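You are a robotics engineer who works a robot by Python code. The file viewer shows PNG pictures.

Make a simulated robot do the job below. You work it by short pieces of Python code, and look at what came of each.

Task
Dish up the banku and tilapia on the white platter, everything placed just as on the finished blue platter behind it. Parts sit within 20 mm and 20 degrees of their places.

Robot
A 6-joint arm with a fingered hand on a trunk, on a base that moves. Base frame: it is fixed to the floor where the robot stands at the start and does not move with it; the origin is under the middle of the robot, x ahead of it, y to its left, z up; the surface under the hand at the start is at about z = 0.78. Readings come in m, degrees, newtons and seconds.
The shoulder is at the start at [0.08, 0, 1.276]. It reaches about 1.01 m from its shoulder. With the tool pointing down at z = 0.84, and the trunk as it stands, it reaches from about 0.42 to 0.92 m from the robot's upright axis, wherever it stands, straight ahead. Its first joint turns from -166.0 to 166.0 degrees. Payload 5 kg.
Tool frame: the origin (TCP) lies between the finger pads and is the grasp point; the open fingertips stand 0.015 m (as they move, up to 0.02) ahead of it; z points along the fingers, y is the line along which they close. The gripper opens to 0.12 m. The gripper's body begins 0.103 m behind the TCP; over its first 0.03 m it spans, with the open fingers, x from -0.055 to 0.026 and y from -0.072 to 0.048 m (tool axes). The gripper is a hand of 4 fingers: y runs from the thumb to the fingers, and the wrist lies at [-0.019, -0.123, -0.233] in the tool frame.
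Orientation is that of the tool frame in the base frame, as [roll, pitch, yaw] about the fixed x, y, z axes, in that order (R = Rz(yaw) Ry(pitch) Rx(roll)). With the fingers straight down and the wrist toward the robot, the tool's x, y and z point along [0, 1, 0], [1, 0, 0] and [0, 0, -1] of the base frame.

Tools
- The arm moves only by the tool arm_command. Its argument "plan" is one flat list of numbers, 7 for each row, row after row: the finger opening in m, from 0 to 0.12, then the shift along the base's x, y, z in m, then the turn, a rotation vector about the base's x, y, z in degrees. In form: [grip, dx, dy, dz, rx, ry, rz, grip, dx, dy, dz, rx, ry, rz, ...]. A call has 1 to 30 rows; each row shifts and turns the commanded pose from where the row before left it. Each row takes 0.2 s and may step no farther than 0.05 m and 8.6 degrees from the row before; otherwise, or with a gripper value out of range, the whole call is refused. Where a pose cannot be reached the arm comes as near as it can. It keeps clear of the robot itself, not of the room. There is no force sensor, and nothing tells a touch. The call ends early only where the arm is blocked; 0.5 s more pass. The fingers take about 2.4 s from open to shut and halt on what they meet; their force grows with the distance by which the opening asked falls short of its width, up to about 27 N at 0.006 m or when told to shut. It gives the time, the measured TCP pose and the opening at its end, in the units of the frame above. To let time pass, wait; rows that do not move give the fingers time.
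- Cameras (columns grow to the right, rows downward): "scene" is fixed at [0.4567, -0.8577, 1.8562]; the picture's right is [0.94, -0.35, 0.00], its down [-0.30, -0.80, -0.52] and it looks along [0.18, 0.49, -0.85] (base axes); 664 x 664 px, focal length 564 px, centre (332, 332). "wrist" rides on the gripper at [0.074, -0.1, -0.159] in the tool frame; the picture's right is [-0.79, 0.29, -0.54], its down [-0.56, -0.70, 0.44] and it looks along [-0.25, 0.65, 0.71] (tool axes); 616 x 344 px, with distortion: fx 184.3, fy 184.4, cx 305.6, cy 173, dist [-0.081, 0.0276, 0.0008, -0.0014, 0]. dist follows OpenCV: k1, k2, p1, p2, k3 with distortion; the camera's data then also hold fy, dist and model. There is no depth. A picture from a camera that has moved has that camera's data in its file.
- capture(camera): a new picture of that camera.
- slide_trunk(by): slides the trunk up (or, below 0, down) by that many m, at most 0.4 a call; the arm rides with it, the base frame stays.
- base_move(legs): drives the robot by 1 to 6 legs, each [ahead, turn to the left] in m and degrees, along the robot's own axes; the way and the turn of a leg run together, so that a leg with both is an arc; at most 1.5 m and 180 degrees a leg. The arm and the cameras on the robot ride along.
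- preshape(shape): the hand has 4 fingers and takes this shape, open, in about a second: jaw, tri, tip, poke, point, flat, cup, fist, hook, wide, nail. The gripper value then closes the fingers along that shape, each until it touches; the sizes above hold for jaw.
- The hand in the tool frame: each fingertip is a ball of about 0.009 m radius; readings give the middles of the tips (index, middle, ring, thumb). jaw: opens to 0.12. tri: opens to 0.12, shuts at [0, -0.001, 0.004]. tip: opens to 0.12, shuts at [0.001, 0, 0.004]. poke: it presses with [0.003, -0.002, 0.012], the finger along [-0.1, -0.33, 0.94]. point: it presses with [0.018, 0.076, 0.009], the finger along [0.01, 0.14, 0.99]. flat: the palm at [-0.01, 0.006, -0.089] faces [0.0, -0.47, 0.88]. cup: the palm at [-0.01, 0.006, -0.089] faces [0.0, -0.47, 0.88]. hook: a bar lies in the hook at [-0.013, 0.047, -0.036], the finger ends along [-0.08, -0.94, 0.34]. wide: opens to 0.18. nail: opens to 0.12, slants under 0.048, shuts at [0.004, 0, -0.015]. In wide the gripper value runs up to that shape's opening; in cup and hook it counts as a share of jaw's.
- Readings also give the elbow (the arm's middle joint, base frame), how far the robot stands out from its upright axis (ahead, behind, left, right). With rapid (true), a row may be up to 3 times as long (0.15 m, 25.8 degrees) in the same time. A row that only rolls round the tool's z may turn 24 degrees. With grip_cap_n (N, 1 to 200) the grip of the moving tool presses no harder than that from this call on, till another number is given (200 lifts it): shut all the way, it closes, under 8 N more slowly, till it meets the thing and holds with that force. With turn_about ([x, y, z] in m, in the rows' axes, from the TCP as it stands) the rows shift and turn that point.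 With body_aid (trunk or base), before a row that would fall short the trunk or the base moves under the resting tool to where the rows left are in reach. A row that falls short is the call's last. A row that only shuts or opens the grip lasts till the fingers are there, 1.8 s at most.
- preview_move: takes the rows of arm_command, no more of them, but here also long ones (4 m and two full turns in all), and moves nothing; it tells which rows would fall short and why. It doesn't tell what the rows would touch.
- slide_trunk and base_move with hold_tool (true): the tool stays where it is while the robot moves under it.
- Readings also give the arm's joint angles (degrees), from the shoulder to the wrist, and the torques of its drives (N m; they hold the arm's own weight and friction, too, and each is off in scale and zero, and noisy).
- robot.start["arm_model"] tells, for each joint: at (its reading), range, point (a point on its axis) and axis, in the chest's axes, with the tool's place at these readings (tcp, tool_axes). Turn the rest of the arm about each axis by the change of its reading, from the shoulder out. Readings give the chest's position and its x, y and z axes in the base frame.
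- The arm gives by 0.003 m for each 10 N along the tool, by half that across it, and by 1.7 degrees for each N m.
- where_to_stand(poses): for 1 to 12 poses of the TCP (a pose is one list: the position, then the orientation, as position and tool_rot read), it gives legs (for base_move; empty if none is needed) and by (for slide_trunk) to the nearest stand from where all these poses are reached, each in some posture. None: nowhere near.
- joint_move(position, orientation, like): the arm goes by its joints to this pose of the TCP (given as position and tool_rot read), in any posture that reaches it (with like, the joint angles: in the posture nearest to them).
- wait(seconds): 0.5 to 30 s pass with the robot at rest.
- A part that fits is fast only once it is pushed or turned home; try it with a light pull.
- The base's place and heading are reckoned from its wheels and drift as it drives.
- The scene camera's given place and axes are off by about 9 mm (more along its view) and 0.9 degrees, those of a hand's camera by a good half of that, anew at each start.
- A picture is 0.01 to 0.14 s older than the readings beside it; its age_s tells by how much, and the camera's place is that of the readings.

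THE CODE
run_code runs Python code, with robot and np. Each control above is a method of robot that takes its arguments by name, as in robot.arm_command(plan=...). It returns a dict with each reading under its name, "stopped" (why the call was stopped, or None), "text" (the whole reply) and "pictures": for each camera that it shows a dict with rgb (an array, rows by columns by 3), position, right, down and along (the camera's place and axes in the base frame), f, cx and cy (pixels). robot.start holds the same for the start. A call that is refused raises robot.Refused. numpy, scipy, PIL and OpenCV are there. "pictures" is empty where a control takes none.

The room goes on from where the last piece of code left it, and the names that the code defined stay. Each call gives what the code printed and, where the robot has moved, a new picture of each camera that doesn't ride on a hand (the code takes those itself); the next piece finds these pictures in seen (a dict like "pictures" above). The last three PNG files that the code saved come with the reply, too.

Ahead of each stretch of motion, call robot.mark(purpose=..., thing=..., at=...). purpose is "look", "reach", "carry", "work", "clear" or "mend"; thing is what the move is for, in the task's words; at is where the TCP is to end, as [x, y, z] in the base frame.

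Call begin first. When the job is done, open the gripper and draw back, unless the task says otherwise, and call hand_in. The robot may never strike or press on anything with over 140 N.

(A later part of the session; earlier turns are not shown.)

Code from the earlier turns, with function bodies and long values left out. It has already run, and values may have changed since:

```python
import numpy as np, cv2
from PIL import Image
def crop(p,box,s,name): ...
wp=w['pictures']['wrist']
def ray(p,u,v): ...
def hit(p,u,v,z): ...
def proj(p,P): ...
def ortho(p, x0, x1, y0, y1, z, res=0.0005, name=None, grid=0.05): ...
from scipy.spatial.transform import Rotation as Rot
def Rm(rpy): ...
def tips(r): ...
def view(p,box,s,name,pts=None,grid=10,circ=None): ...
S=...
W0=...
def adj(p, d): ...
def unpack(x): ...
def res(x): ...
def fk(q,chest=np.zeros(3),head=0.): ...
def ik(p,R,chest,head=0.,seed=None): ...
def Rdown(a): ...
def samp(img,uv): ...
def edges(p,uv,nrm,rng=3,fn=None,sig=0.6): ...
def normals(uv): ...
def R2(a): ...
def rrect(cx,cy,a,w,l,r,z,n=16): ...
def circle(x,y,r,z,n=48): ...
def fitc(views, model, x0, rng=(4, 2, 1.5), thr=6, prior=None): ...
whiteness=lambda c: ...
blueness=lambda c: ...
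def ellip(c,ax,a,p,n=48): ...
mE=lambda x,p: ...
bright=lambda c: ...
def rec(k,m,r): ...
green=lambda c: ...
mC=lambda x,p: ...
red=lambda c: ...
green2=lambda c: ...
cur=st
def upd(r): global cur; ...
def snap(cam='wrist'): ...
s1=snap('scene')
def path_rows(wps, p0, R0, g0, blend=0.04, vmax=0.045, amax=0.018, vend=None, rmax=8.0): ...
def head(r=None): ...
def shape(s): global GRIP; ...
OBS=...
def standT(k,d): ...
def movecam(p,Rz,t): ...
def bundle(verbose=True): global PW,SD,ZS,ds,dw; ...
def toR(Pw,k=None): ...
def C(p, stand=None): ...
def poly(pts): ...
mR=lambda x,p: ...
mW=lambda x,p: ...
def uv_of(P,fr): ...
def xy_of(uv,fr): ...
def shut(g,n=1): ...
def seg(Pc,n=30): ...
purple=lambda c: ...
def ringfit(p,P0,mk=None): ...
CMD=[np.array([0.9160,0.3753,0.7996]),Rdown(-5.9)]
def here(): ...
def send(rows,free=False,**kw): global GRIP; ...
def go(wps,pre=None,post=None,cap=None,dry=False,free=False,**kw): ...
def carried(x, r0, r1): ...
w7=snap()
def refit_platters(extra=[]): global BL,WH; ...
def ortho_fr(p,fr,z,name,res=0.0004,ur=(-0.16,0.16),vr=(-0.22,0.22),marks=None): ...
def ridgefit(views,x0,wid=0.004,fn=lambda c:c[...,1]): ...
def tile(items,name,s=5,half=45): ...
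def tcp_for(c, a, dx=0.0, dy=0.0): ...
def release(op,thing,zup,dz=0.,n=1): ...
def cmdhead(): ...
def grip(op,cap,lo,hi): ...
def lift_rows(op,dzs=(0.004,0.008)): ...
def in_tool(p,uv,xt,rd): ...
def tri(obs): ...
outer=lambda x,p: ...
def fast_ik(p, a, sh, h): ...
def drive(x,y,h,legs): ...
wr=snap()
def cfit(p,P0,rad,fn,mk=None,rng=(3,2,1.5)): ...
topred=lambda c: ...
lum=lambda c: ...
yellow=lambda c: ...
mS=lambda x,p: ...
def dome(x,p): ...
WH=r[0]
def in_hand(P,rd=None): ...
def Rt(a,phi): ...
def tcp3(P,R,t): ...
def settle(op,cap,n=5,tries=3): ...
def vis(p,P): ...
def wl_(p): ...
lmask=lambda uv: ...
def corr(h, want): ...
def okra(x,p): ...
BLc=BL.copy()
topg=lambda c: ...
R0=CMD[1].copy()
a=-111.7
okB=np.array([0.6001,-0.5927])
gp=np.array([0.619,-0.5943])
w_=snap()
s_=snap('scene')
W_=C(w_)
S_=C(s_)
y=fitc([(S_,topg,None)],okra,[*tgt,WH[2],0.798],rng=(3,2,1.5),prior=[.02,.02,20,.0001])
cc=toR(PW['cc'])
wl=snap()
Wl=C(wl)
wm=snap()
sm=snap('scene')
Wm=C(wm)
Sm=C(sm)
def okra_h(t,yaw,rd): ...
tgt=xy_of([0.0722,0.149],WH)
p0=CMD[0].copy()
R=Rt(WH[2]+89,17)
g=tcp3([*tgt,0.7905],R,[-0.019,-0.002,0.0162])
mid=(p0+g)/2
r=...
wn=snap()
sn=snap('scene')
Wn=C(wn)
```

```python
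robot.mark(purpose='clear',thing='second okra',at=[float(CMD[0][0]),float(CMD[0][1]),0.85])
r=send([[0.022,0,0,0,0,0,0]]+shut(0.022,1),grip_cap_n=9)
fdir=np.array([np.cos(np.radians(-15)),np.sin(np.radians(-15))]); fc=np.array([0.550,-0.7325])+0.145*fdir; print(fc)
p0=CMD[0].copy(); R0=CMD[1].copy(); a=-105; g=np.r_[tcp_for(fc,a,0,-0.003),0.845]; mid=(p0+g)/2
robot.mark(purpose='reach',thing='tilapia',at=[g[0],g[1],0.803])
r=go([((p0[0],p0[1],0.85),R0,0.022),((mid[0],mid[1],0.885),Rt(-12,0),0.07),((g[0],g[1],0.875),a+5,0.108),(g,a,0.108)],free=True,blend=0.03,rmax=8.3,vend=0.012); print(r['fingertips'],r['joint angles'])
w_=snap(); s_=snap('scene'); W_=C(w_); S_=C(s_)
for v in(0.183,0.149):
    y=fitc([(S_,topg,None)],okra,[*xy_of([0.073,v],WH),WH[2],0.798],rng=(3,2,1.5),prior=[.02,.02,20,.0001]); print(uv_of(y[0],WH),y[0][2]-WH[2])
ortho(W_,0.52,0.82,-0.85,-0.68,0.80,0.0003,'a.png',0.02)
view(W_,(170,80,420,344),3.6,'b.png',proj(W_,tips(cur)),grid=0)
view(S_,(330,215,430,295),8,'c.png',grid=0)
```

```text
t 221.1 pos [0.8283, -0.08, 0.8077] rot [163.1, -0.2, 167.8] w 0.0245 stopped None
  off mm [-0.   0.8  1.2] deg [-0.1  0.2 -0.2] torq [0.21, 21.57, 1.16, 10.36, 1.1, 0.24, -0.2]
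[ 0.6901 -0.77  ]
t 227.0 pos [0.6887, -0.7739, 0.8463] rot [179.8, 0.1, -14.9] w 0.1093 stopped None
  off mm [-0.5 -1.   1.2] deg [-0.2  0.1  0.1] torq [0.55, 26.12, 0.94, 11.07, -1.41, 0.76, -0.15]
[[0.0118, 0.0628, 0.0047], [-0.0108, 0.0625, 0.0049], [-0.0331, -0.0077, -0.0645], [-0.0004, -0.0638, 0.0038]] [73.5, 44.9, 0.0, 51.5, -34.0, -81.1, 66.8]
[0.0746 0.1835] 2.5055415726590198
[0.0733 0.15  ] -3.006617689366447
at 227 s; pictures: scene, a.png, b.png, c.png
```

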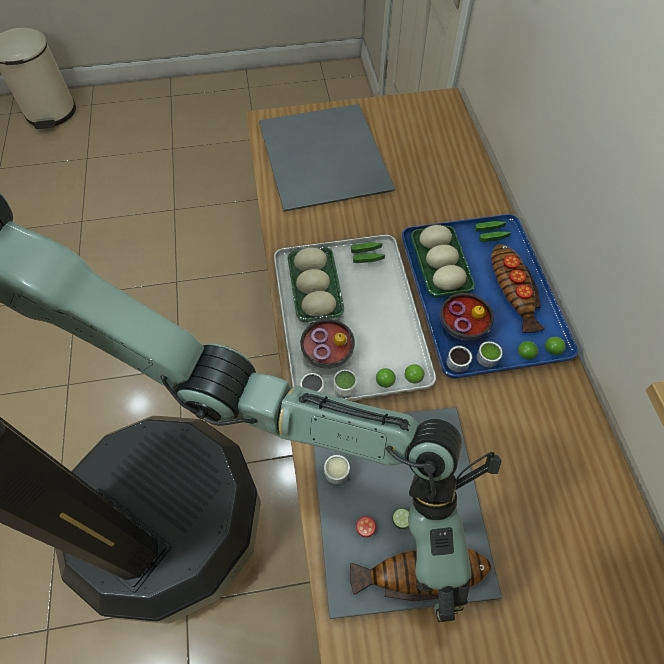

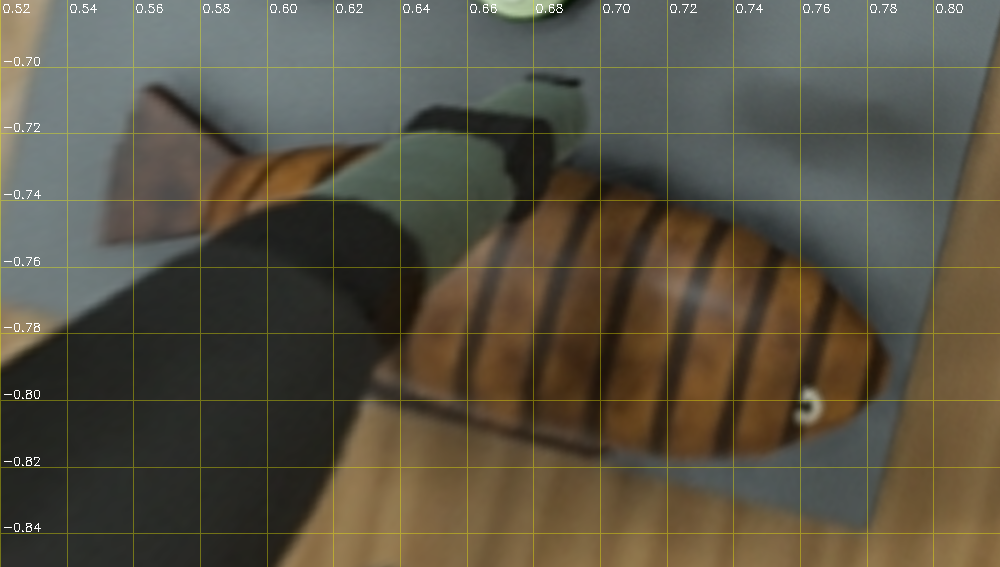

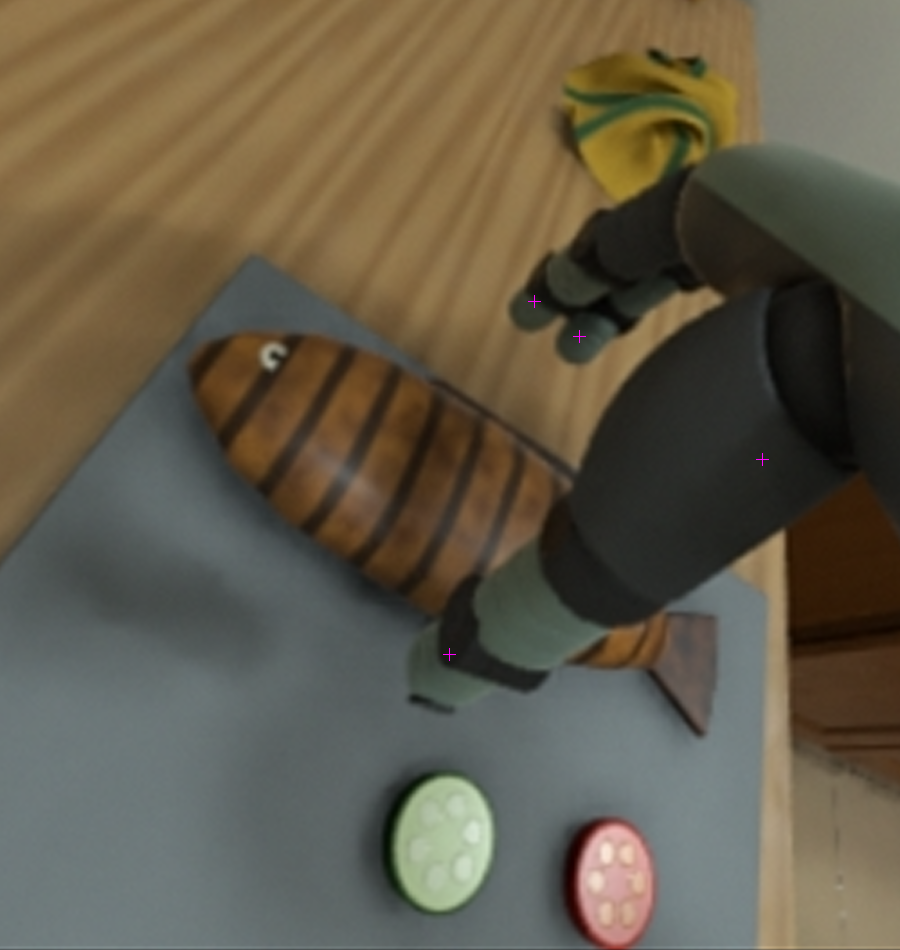

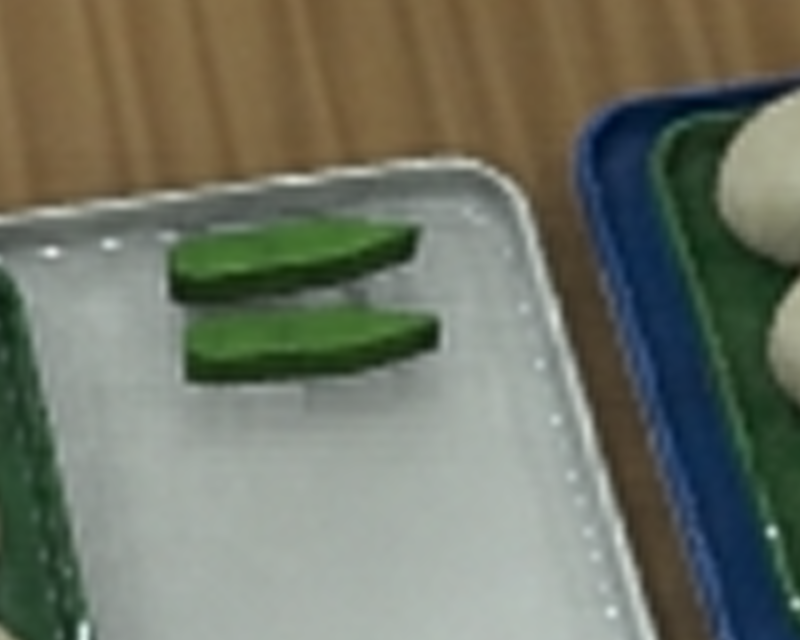

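```python
g=np.r_[CMD[0][:2],0.8042]
robot.mark(purpose='reach',thing='tilapia',at=g.tolist())
r=go([(g,a,0.104)],vmax=0.014,amax=0.008,vend=0.004,post=shut(0.055,3),cap=13); print(r['fingertips'],tips(r))
wl=snap(); Wl=C(wl); assert 0.066<r['width']<0.09
tgt=xy_of([0.072,0.019],WH)
robot.mark(purpose='carry',thing='tilapia',at=[tgt[0],tgt[1],0.802])
r=send(lift_rows(0.055,(0.004,0.007,0.008,0.008))); print(r['fingertips'])
wm=snap(); sm=snap('scene'); Wm=C(wm); Sm=C(sm)
view(Wl,(170,100,430,344),2.6,'a.png',grid=0); view(Wm,(170,100,430,344),2.6,'b.png',grid=0)
dz=cur['position'][2]-wl['rd']['position'][2]
ortho(Sm,0.52,0.82,-0.85,-0.68,0.80+dz,0.0003,'c.png',0.02);
```

```text
t 230.3 pos [0.6901, -0.7727, 0.8028] rot [179.7, 0.1, -14.8] w 0.077 stopped None
  off mm [ 1.   0.5 -1.4] deg [-0.3  0.2  0.2] torq [0.56, 26.64, 1.16, 11.07, -1.42, 0.77, -0.23]
[[0.0116, 0.0481, 0.0053], [-0.0112, 0.0479, 0.0044], [-0.033, -0.0068, -0.0747], [-0.0003, -0.0504, 0.0027]] [[ 0.689  -0.8222  0.7977]
 [ 0.667  -0.8162  0.7987]
 [ 0.6602 -0.7574  0.8775]
 [ 0.7027 -0.7239  0.7998]]
t 231.5 pos [0.6904, -0.7722, 0.8301] rot [179.8, 0.0, -14.8] w 0.077 stopped None
  off mm [ 1.3  1.  -1.1] deg [-0.2  0.1  0.2] torq [0.49, 28.84, 0.72, 11.69, -1.73, 1.02, -0.09]
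[[0.0116, 0.0481, 0.0053], [-0.0112, 0.0479, 0.0044], [-0.0329, -0.0048, -0.0782], [-0.0003, -0.0504, 0.0027]]
at 232 s; pictures: scene, a.png, b.png, c.png
```

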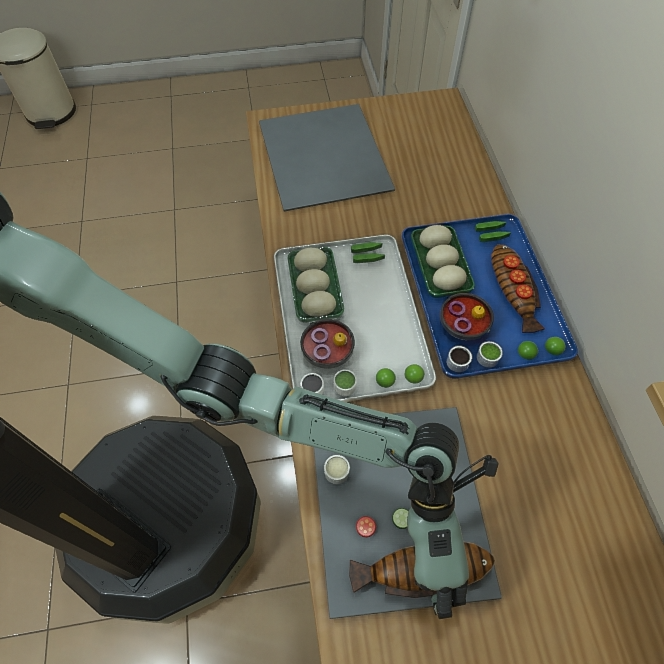

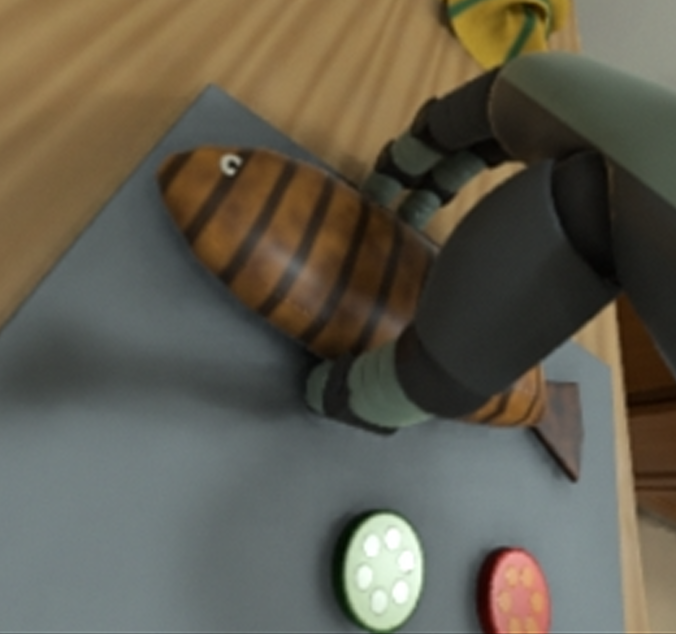

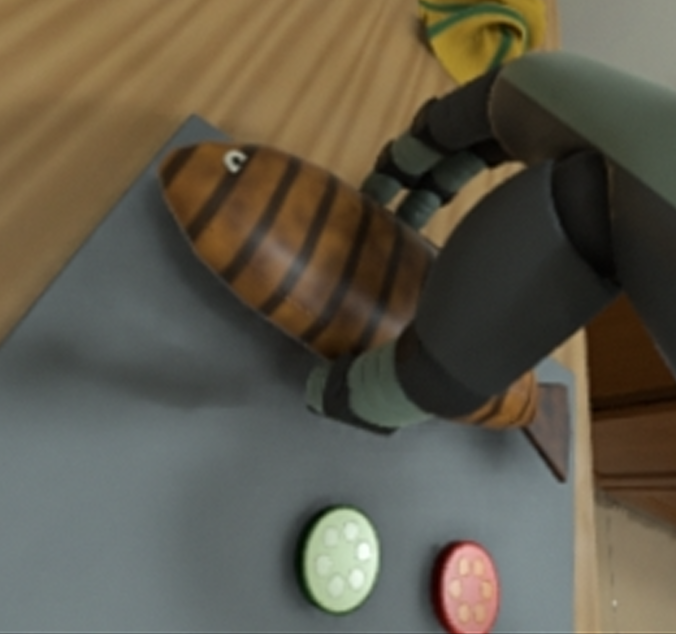

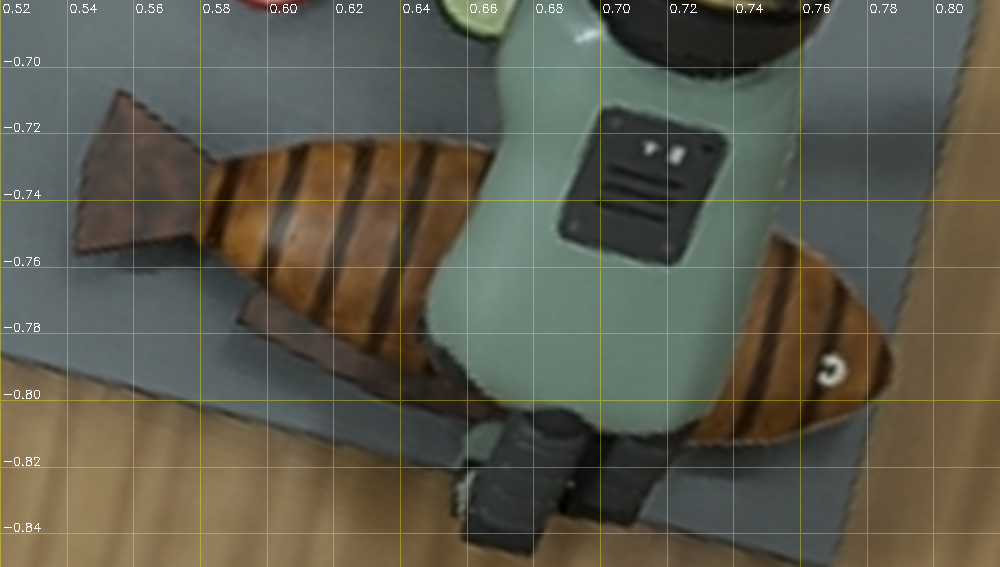

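```python
p0=CMD[0].copy(); a=WH[2]-0.7; g=np.r_[tcp_for(tgt,a,0,-0.005),0.83]; print(g)
r=go([((p0[0],p0[1],0.882),cmdhead(),0.055),((g[0],g[1],0.882),a,0.055),(g,a,0.055)],cap=18,vmax=0.04,amax=0.011,vend=0.006,blend=0.035); print(r['fingertips'],[uv_of(t,WH) for t in tips(r)])
wn=snap(); sn=snap('scene'); Wn=C(wn); Sn=C(sn)
view(Wn,(170,100,430,344),2.6,'a.png',grid=0)
ortho_fr(Sn,WH,0.80+cur['position'][2]-0.8035,'b.png');
```

```text
[ 0.8274 -0.2106  0.83  ]
t 236.4 pos [0.8271, -0.2112, 0.8294] rot [-179.8, 0.0, 78.3] w 0.0767 stopped None
  off mm [-0.3 -0.7 -0.6] deg [0.  0.2 0. ] torq [0.71, 20.41, 1.32, 13.39, -0.58, 1.96, -0.24]
[[0.0116, 0.0472, 0.0055], [-0.0113, 0.048, 0.0049], [-0.0329, -0.0048, -0.0782], [0.0008, -0.0495, 0.0025]] [array([0.1241, 0.0293]), array([0.1247, 0.0064]), array([ 0.0719, -0.0146]), array([0.0273, 0.0196])]
at 236 s; pictures: scene, a.png, b.png
```

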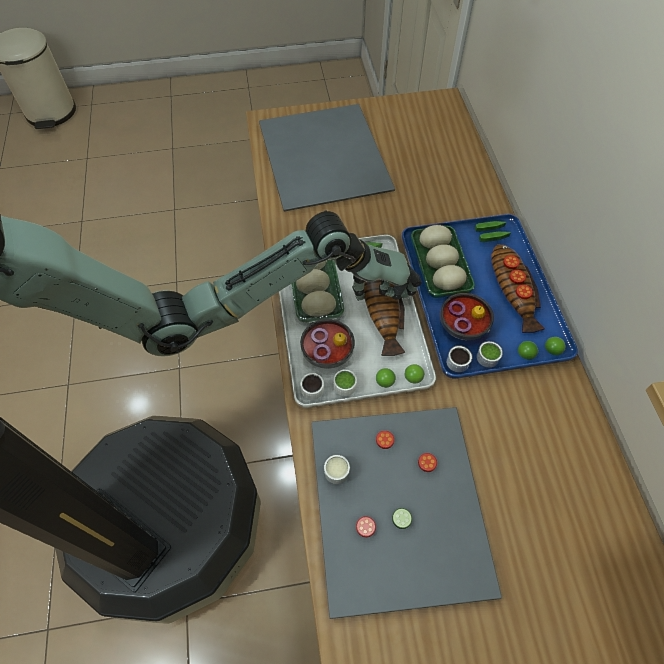

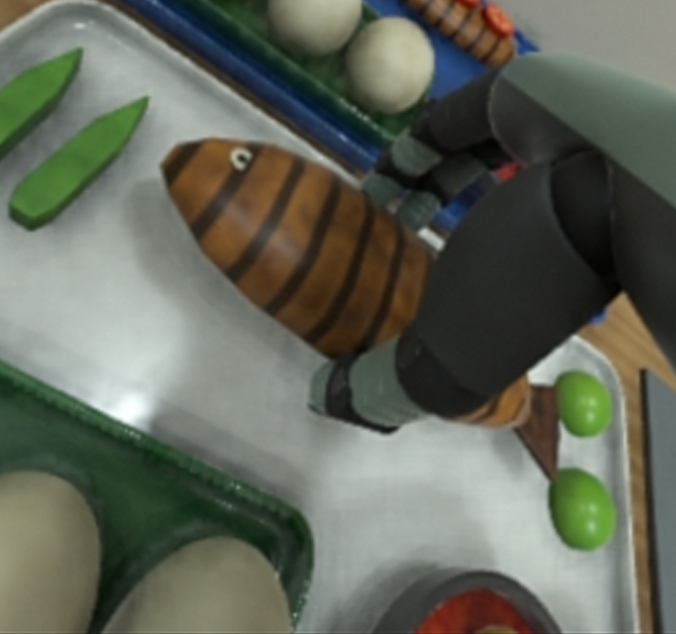

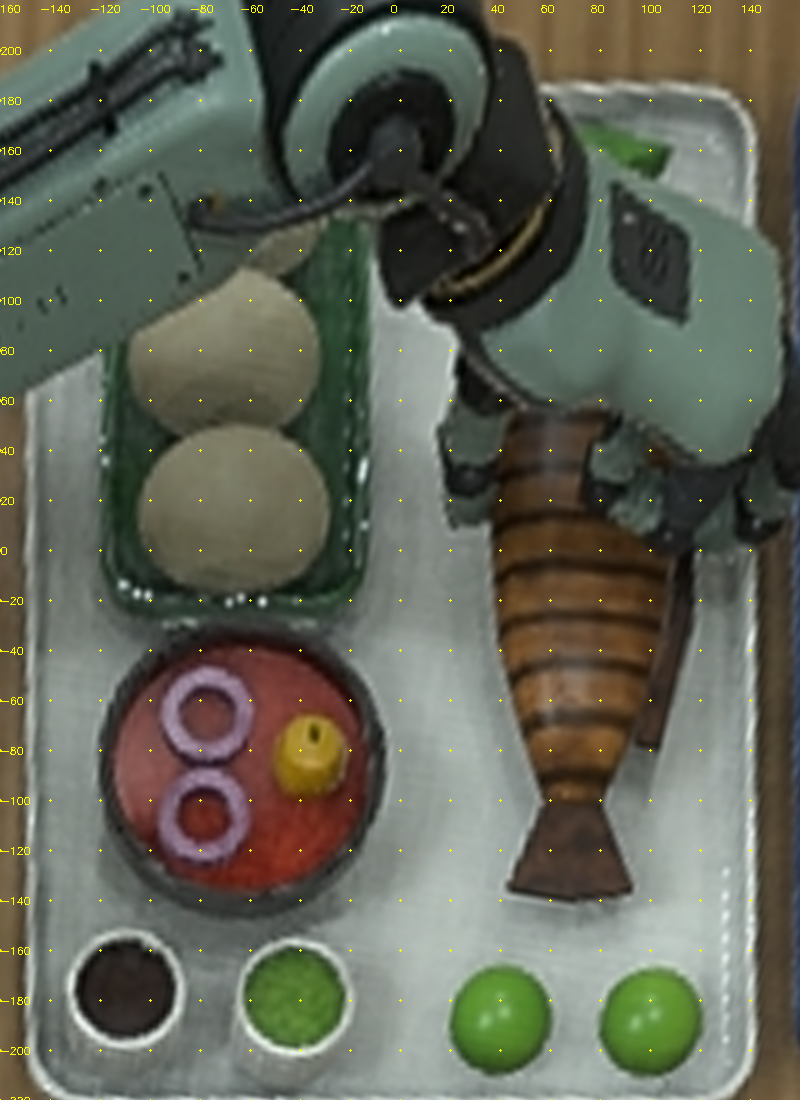

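```python
g=np.r_[CMD[0][:2]+R2(WH[2])@[0.001,0.0005],0.8008]
robot.mark(purpose='carry',thing='tilapia',at=g.tolist())
r=go([(g,cmdhead(),0.055)],vmax=0.01,amax=0.006,vend=0.002); print(r['fingertips'],tips(r))
wn=snap(); sn=snap('scene'); Wn=C(wn); Sn=C(sn)
view(Wn,(170,100,430,344),2.6,'a.png',grid=0)
# where the slices lie, from the wrist views of this stand
TM={}
for k in('tA','tB','tC'):
    P0=toR(PW[k]); x,_=cfit(Sn,P0,0.017,topred); TM[k]=P0; print(k,P0,x)
```

```text
t 238.1 pos [0.8293, -0.2093, 0.8006] rot [-179.9, 0.1, 78.3] w 0.0775 stopped None
  off mm [ 0.8  0.9 -0.2] deg [-0.1  0.1  0. ] torq [-0.13, 19.76, 0.66, 12.43, -0.43, 1.81, -0.13]
[[0.0116, 0.0472, 0.0055], [-0.0108, 0.0477, 0.004], [-0.0329, -0.0048, -0.0782], [0.0005, -0.0489, 0.0037]] [[ 0.8779 -0.2075  0.795 ]
 [ 0.8738 -0.2296  0.7965]
 [ 0.8181 -0.2404  0.8789]
 [ 0.7815 -0.1989  0.797 ]]
tA [ 0.7053 -0.5174  0.7949] [ 0.705  -0.5173  0.0166]
tB [ 0.7636 -0.589   0.7949] [ 0.7635 -0.5891  0.0167]
tC [ 0.6061 -0.6583  0.7949] [ 0.6062 -0.6587  0.0166]
at 238 s; pictures: scene, a.png
```

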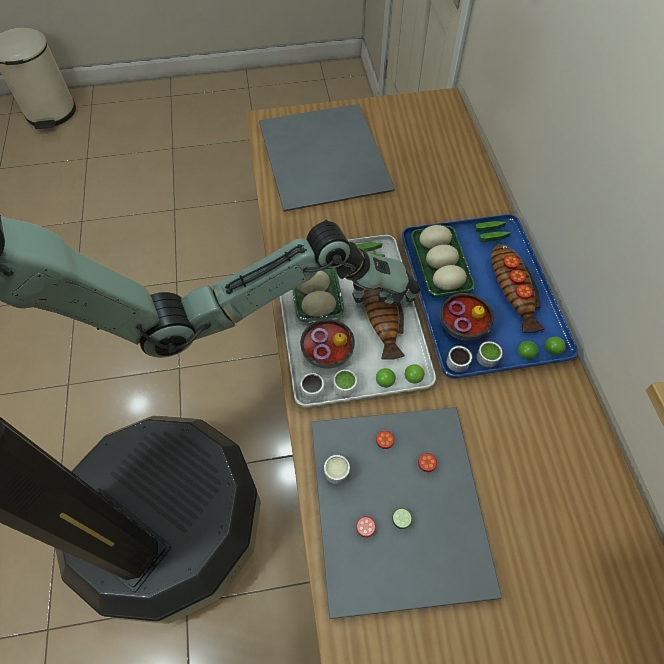

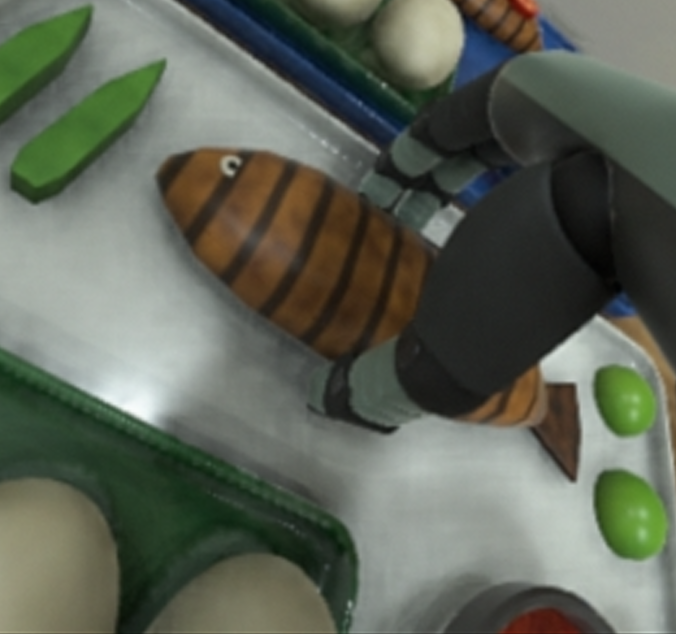

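```python
robot.mark(purpose='clear',thing='tilapia',at=[float(CMD[0][0]),float(CMD[0][1]),0.86])
r=send([[0.09,-0.001,0.0002,0.0005,0,0,0]]+shut(0.09,1))
p0=CMD[0].copy(); a=-11; t=TM['tA']; g=np.r_[tcp_for(t,a,0.0032,-0.0008),0.855]
robot.mark(purpose='reach',thing='first tomato slice',at=[g[0],g[1],0.781])
r=go([((p0[0],p0[1],0.862),cmdhead(),0.091),(g,a,0.1)],free=True,blend=0.025)
shape('nail')
r=go([((g[0],g[1],0.812),a,0.046)],vmax=0.007,post=shut(0.046,2),free=True); print(r['fingertips'])
w_=snap(); s_=snap('scene'); W_=C(w_); S_=C(s_)
tmask=lambda uv:(uv[:,1]<219)&(uv[:,0]<322)|(uv[:,0]<298)
x,_=cfit(W_,t,0.017,topred,tmask); print(x,in_hand([x[0],x[1],t[2]]))
view(W_,(250,140,380,290),5,'a.png',proj(W_,tips(cur)[[0,3]]),circ=[mC([*t,0.018],W_)],grid=0)
A=ortho_fr(S_,WH,0.8125,None,0.0004,(0.0,0.16),(-0.16,0.14)); B=ortho_fr(S_,BLc,0.8125,None,0.0004,(0.0,0.16),(-0.16,0.14)); Image.fromarray(np.hstack([A,B])).save('b.png')
W0c=C(wp,0); W7=C(w7,1)
for k in('Mt1','Mt2','Mt3'):
    P=tri([(S_,S[k]),(W0c,W0[k]),(W7,OBS[5][2][k])]); print(k,uv_of(P,BLc),P[2])
```

```text
t 238.9 pos [0.8292, -0.2096, 0.8009] rot [-179.9, 0.1, 78.3] w 0.0822 stopped None
  off mm [ 1.7  0.4 -0.4] deg [-0.1  0.1  0. ] torq [0.21, 18.5, 0.99, 11.72, -0.36, 1.44, -0.17]
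t 241.7 pos [0.7053, -0.5199, 0.8554] rot [179.8, -0.1, 78.8] w 0.099 stopped None
  off mm [-0.2  0.8  0.4] deg [ 0.1 -0.2 -0.2] torq [-1.01, 16.65, 0.54, 10.52, 0.4, 1.42, -0.18]
t 242.6 pos [0.7059, -0.5188, 0.8542] rot [179.9, -0.1, 78.8] w 0.1114 stopped None
[[0.0019, 0.0651, 0.0044], [-0.0114, -0.0041, -0.0501], [-0.0333, -0.0089, -0.0666], [-0.0004, -0.069, 0.0014]]
t 244.9 pos [0.707, -0.5202, 0.8117] rot [179.9, -0.1, 78.8] w 0.033 stopped None
  off mm [ 1.5  0.5 -0.3] deg [ 0.1 -0.1 -0.2] torq [0.13, 15.76, 1.36, 10.68, 0.49, 1.25, -0.22]
[[0.0033, 0.0239, -0.0129], [-0.0113, -0.0053, -0.0585], [-0.0337, -0.0074, -0.0702], [0.0027, -0.0254, -0.0151]]
[ 0.7054 -0.5191  0.0176] [ 0.0007 -0.0018  0.0168]
Mt1 [0.0759 0.0455] 0.8223908803930436
Mt2 [0.0756 0.003 ] 0.8223313728860591
Mt3 [ 0.0763 -0.0405] 0.8218059820403208
at 245 s; pictures: scene, a.png, b.png
```

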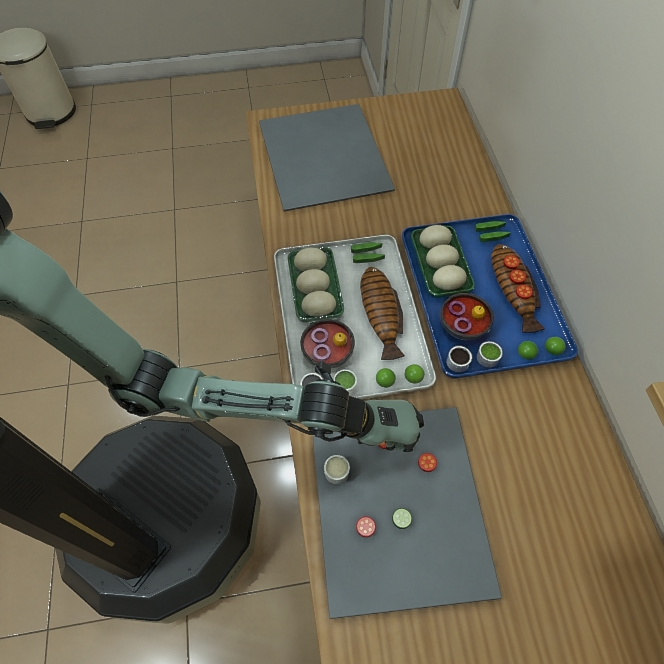

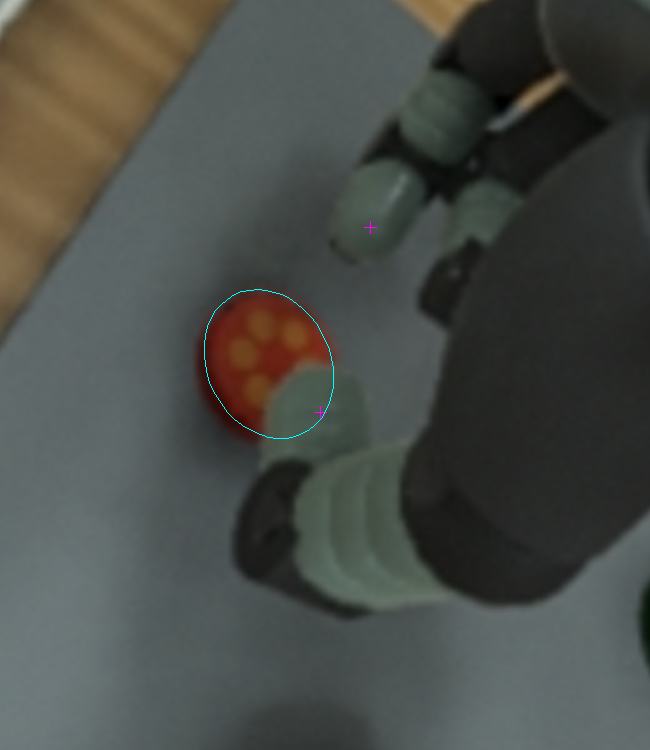

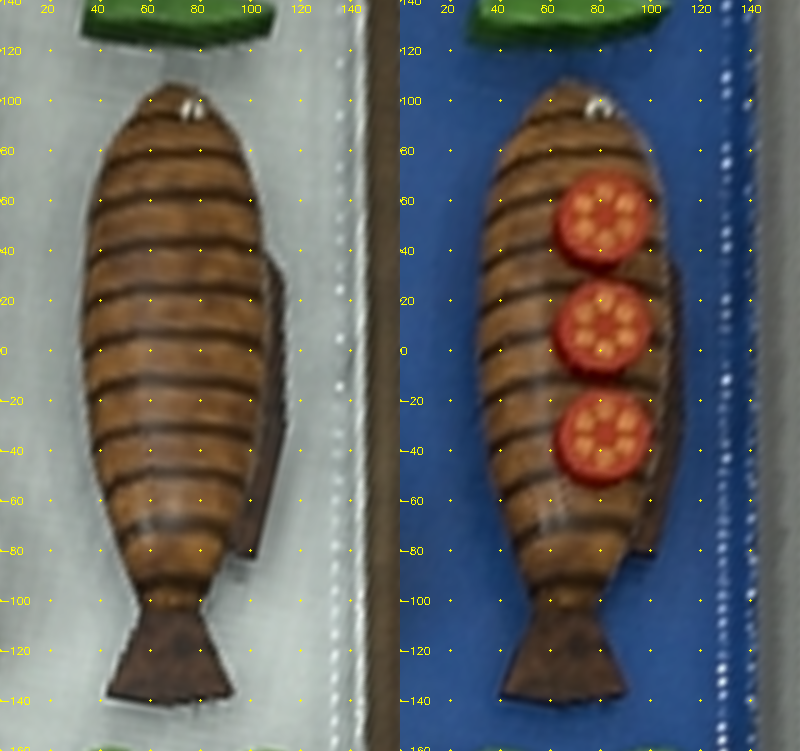

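```python
p=snap('wrist')
print({k:v for k,v in cur.items() if k not in ('pictures','text')})
Image.fromarray(cv2.resize(p['rgb'],None,fx=2,fy=2,interpolation=cv2.INTER_CUBIC)).save('w.png')
```

```text
{'stopped': None, 't': 244.9, 'position': [0.707, -0.5202, 0.8117], 'tool_rot': [179.9, -0.1, 78.8], 'width': 0.033, 'shape': 'nail', 'fingertips': [[0.0033, 0.0239, -0.0129], [-0.0113, -0.0053, -0.0585], [-0.0337, -0.0074, -0.0702], [0.0027, -0.0254, -0.0151]], 'joint angles': [70.1, 15.9, 0.0, 94.9, 14.8, -76.8, -23.3], 'joint torques': [0.13, 15.76, 1.36, 10.68, 0.49, 1.25, -0.22], 'elbow': [0.3135, -0.3208, 0.9597], "joints allow a turn about the tool's z of": [130.0, -110.0], 'trunk travel left (down, up)': [-0.62, 0.22], 'robot x, y, heading': [0.1243, -0.2808, 34.7], 'stands out': [0.403, 0.296, 0.338, 0.595], 'chest position': [0.1265, -0.2806, 1.3398], 'chest axes': [[0.8236, 0.5672, 0.0], [-0.5672, 0.8236, 0.0001], [0.0001, -0.0001, 1.0]]}
at 245 s; pictures: w.png
```

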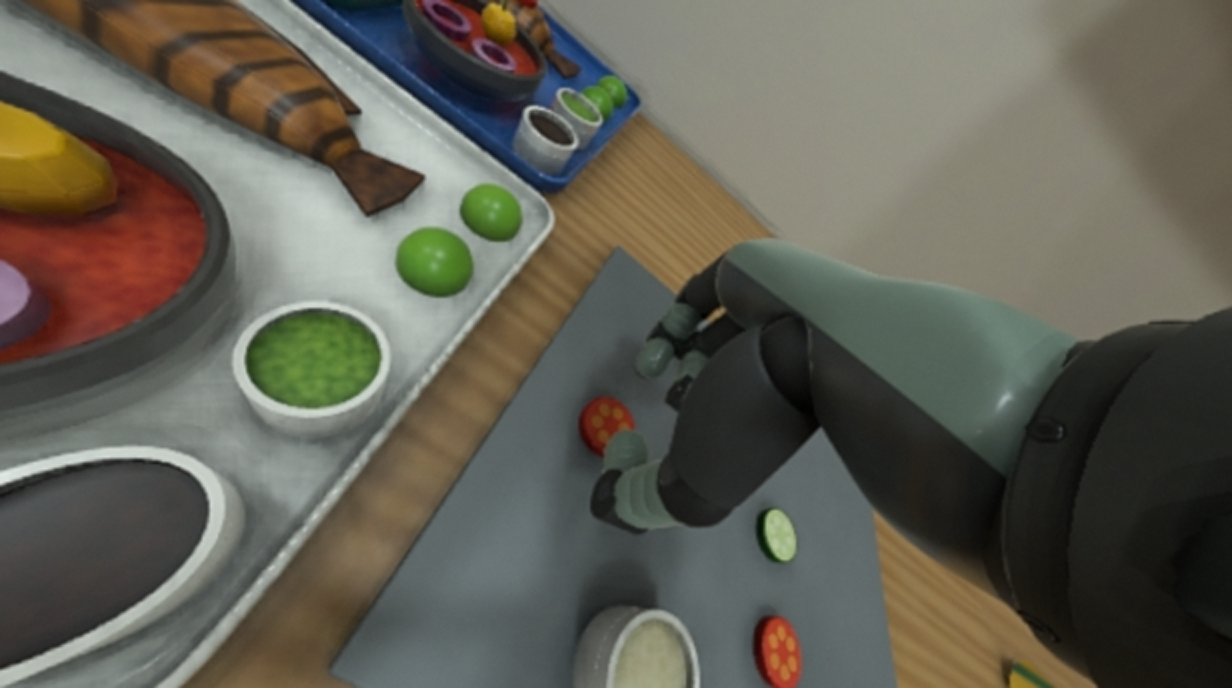

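```python
tA=np.array([0.7045,-0.519])
pA=tcp_for(tA,-11,0.0032,-0.0008); print(pA, CMD[0])
robot.mark(purpose='reach',thing='tomato slice',at=[float(pA[0]),float(pA[1]),0.7805])
rows=np.array([[0.048,*((np.r_[pA,0.800]-CMD[0])*k),0,0,0] for k in (0.15,0.35,0.35,0.15)]); 
r=send(rows,grip_cap_n=18)
print(r['fingertips']); print(tips(r))
p=snap('wrist'); c=C(p)
view(c,(260,160,380,280),7,'w.png',pts=proj(c,tips(r)),grid=0,circ=[mC([*tA,0.7949,0.018],c)])
```

```text
[ 0.7047 -0.5223] [ 0.706  -0.5206  0.8119]
t 246.3 pos [0.7064, -0.5212, 0.7991] rot [179.9, -0.1, 78.8] w 0.0481 stopped None
  off mm [ 1.7  1.1 -0.9] deg [ 0.1 -0.1 -0.2] torq [-0.19, 16.6, 1.33, 11.3, 0.45, 1.38, -0.29]
[[0.0032, 0.0342, -0.0149], [-0.0104, -0.0055, -0.0554], [-0.0328, -0.0075, -0.0667], [0.0028, -0.0347, -0.0172]]
[[ 0.7405 -0.5247  0.8141]
 [ 0.6989 -0.5304  0.8545]
 [ 0.6925 -0.552   0.8657]
 [ 0.6729 -0.5117  0.8162]]
at 246 s; pictures: scene, w.png
```

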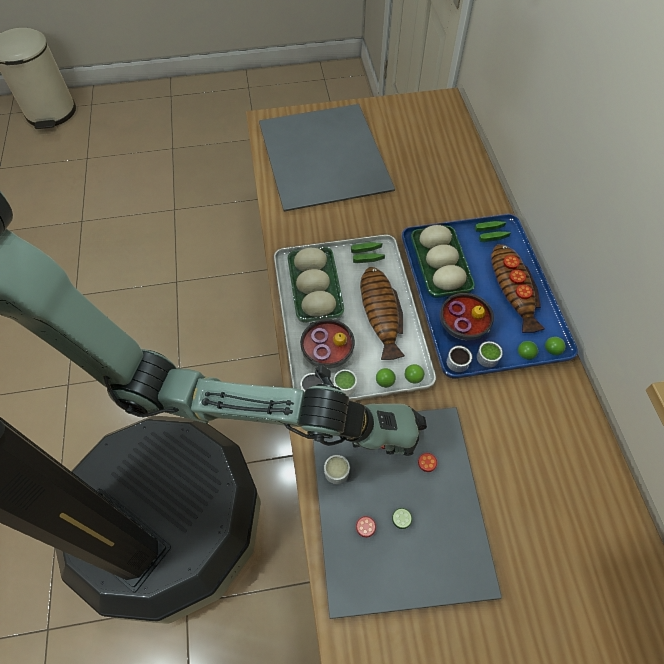

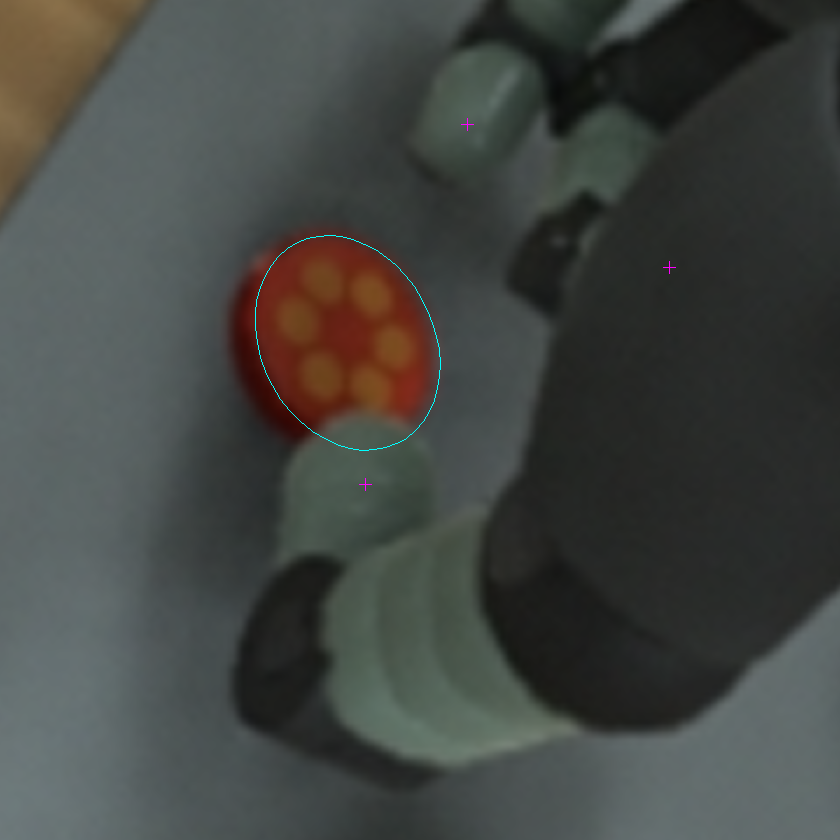

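```python
for uv in [(260+340/7,160+331/7)]:
    pass
# centre of the six seeds
seeds=np.array([[322,279],[372,293],[394,346],[371,387],[321,377],[297,322]],float)
uv=seeds/7+np.array([260,160])-0.5+0.5/7
def bp(c,uv,z):
    from scipy.optimize import least_squares
    return least_squares(lambda x:proj(c,np.array([x[0],x[1],z]))-uv,cur['position'][:2]).x
P=np.array([bp(c,q,0.7949) for q in uv]); m=P.mean(0); print(m,np.linalg.norm(P-m,axis=1))
h=in_hand([*m,0.7949]); print(h,corr(h,(0.0032,-0.0003)))
```

```text
[ 0.7051 -0.5181] [0.0097 0.0097 0.0094 0.0094 0.0096 0.0095]
[ 0.0028 -0.0018  0.0042] [-0.0016 -0.0001]
at 246 s; pictures: none, as the robot has not moved
```

```python
tgt=np.r_[CMD[0][:2]+[-0.001,0],0.7805]
r=go([(tgt,-11,0.048)],vmax=0.012,amax=0.008,vend=0.003,post=shut(0.0,11),cap=5)
print(r['fingertips'])
p=snap('wrist'); c=C(p)
view(c,(260,160,380,280),7,'w.png',pts=proj(c,tips(r)),grid=0)
```

```text
t 250.7 pos [0.7042, -0.522, 0.7814] rot [179.8, -0.1, 78.8] w 0.0277 stopped None
  off mm [0.5 0.3 0.9] deg [ 0.1 -0.2 -0.2] torq [-0.26, 14.46, 1.08, 9.29, 0.18, 0.8, -0.22]
[[0.0043, 0.0222, -0.0165], [-0.0112, -0.0039, -0.067], [-0.033, -0.0059, -0.0763], [0.0029, -0.0239, -0.0169]]
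at 251 s; pictures: scene, w.png
```

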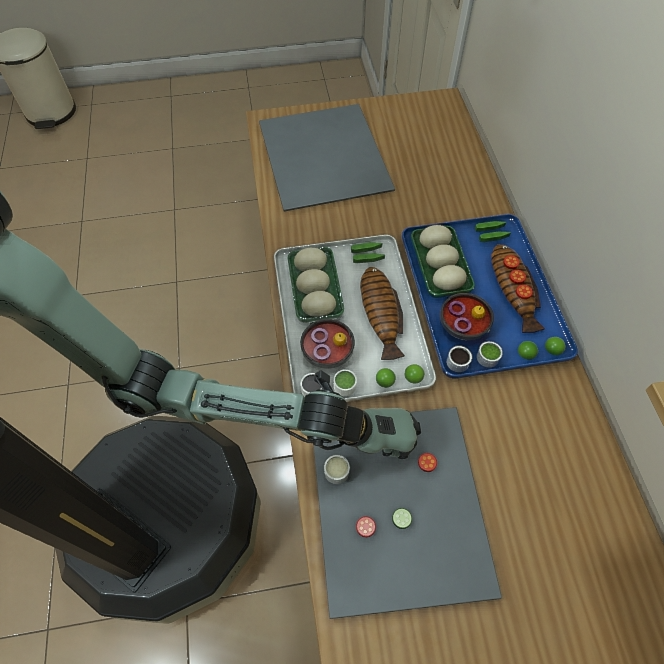

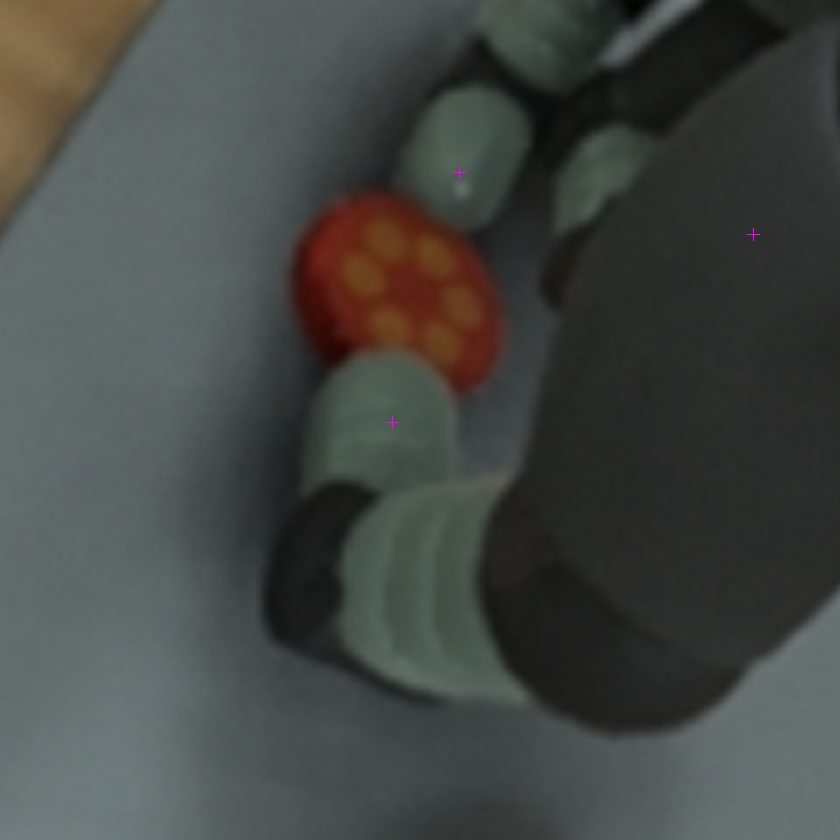

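```python
from scipy.optimize import least_squares
def px(pts,box,s): return np.array(pts,float)/s+np.array(box[:2])-0.5+0.5/s
def slicepose(c,uv,P0,rs=0.0095):
    out=[]
    for sgn in (1,-1):
      for a0 in range(0,360,60):
        for t0 in ((0.3,0),(-0.3,0),(0,0.3),(0,-0.3)):
            def mod(x):
                R=Rot.from_rotvec([x[3],x[4],0]).as_matrix()
                a=x[5]+sgn*np.arange(len(uv))*np.pi/3
                return x[:3]+np.c_[np.cos(a),np.sin(a),0*a]@R.T*rs
            f=lambda x:np.r_[(proj(c,mod(x))-uv).ravel()]
            s=least_squares(f,np.r_[P0,t0,np.radians(a0)],x_scale=[.001,.001,.001,.1,.1,.1])
            out.append((s.cost,s.x))
    out.sort(key=lambda o:o[0]); res=[]
    for cst,x in out:
        if all(np.linalg.norm(x[3:5]-y[3:5])>0.1 for _,y in res): res.append((cst,x))
    return res[:3]
uv=px([[386,237],[434,257],[463,305],[442,347],[391,326],[364,274]],(260,160),7)
for cst,x in slicepose(c,uv,[0.705,-0.518,0.795]):
    n=Rot.from_rotvec([x[3],x[4],0]).as_matrix()[:,2]
    print(round(cst,3),x[:3],np.degrees(x[3:5]),in_hand(x[:3]),Rm(cur['tool_rot']).T@n)
print(tips(cur))
```

```text
0.209 [ 0.7068 -0.5201  0.7915] [-0.847   8.7234] [ 0.0024  0.0022 -0.0101] [ 0.0456  0.1494 -0.9877]
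0.209 [ 0.7068 -0.5201  0.7915] [-18.2422 187.8808] [ 0.0024  0.0022 -0.0101] [-0.0456 -0.1494  0.9877]
0.209 [ 0.7068 -0.5201  0.7915] [-35.638  367.0383] [ 0.0024  0.0022 -0.0101] [ 0.0456  0.1494 -0.9877]
[[ 0.7268 -0.5221  0.798 ]
 [ 0.6979 -0.5323  0.8484]
 [ 0.6917 -0.5533  0.8576]
 [ 0.6813 -0.5145  0.7982]]
at 251 s; pictures: none, as the robot has not moved
```

```python
robot.mark(purpose='carry',thing='tomato slice',at=[*map(float,xy_of((0.074,0.0455),WH)),0.8103])
r=send(lift_rows(0.0,(0.004,0.008,0.008,0.008)))
print(r['fingertips'])
p=snap('wrist'); c=C(p)
view(c,(260,160,380,280),7,'w.png',pts=proj(c,tips(r)),grid=0)
```

```text
t 252.1 pos [0.7045, -0.5204, 0.8084] rot [179.9, -0.1, 78.8] w 0.0248 stopped None
  off mm [ 0.8  1.9 -0.1] deg [ 0.1 -0.1 -0.2] torq [-0.41, 16.64, 0.42, 11.15, 0.49, 1.27, -0.19]
[[0.0025, 0.0214, -0.0135], [-0.0112, -0.0039, -0.067], [-0.033, -0.0059, -0.0763], [0.0033, -0.0228, -0.017]]
at 252 s; pictures: scene, w.png
```

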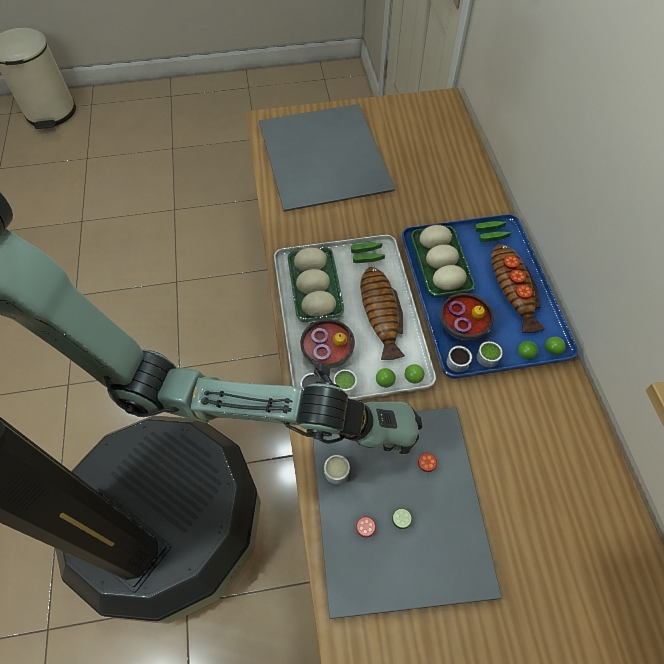

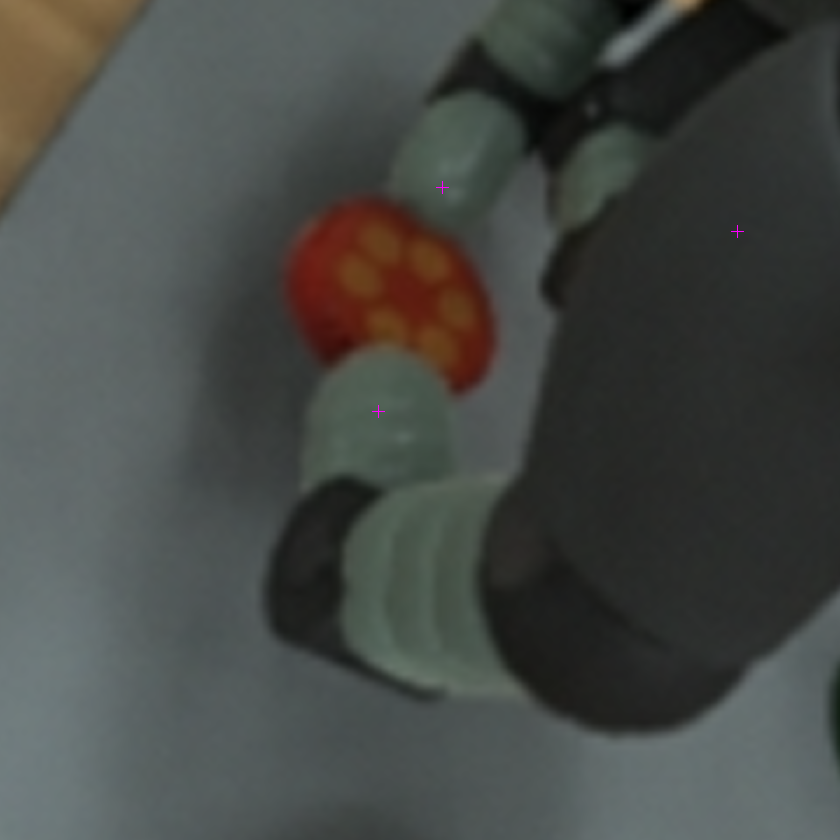

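```python
uv=px([[379,243],[429,259],[456,309],[437,347],[387,327],[358,275]],(260,160),7)
Rh=Rm(cur['tool_rot']); Ph=np.array(cur['position'])
def slice_model(x):
    R=Rot.from_rotvec([x[3],x[4],0]).as_matrix(); a=np.linspace(0,2*np.pi,60)
    top=x[:3]+np.c_[np.cos(a),np.sin(a),0*a]@R.T*0.018
    return top,top-R[:,2]*0.008
ims=[]
for rs in (0.0095,0.0099):
  for cst,x in slicepose(c,uv,[0.705,-0.518,0.825],rs)[:1]:
    n=Rot.from_rotvec([x[3],x[4],0]).as_matrix()[:,2]
    print(round(cst,3),x[:3],np.degrees(x[3:5]),in_hand(x[:3]),Rh.T@n)
    t,b=slice_model(x)
    view(c,(280,170,350,240),8,'_a.png',grid=0,circ=[proj(c,t),proj(c,b)]); ims.append(np.array(Image.open('_a.png')))
import os; os.remove('_a.png')
Image.fromarray(np.hstack(ims)).save('w.png')
print(in_hand(c['position']) if 'position' in c else c.keys())
```

```text
0.093 [ 0.7076 -0.5207  0.8173] [-1.3398 11.4037] [ 0.0003  0.0032 -0.0089] [ 0.0629  0.1911 -0.9795]
0.093 [ 0.7117 -0.5249  0.8109] [-1.3398 11.4037] [-0.003   0.0079 -0.0025] [ 0.0629  0.1911 -0.9795]
[ 0.0784 -0.1108 -0.1611]
at 252 s; pictures: w.png
```

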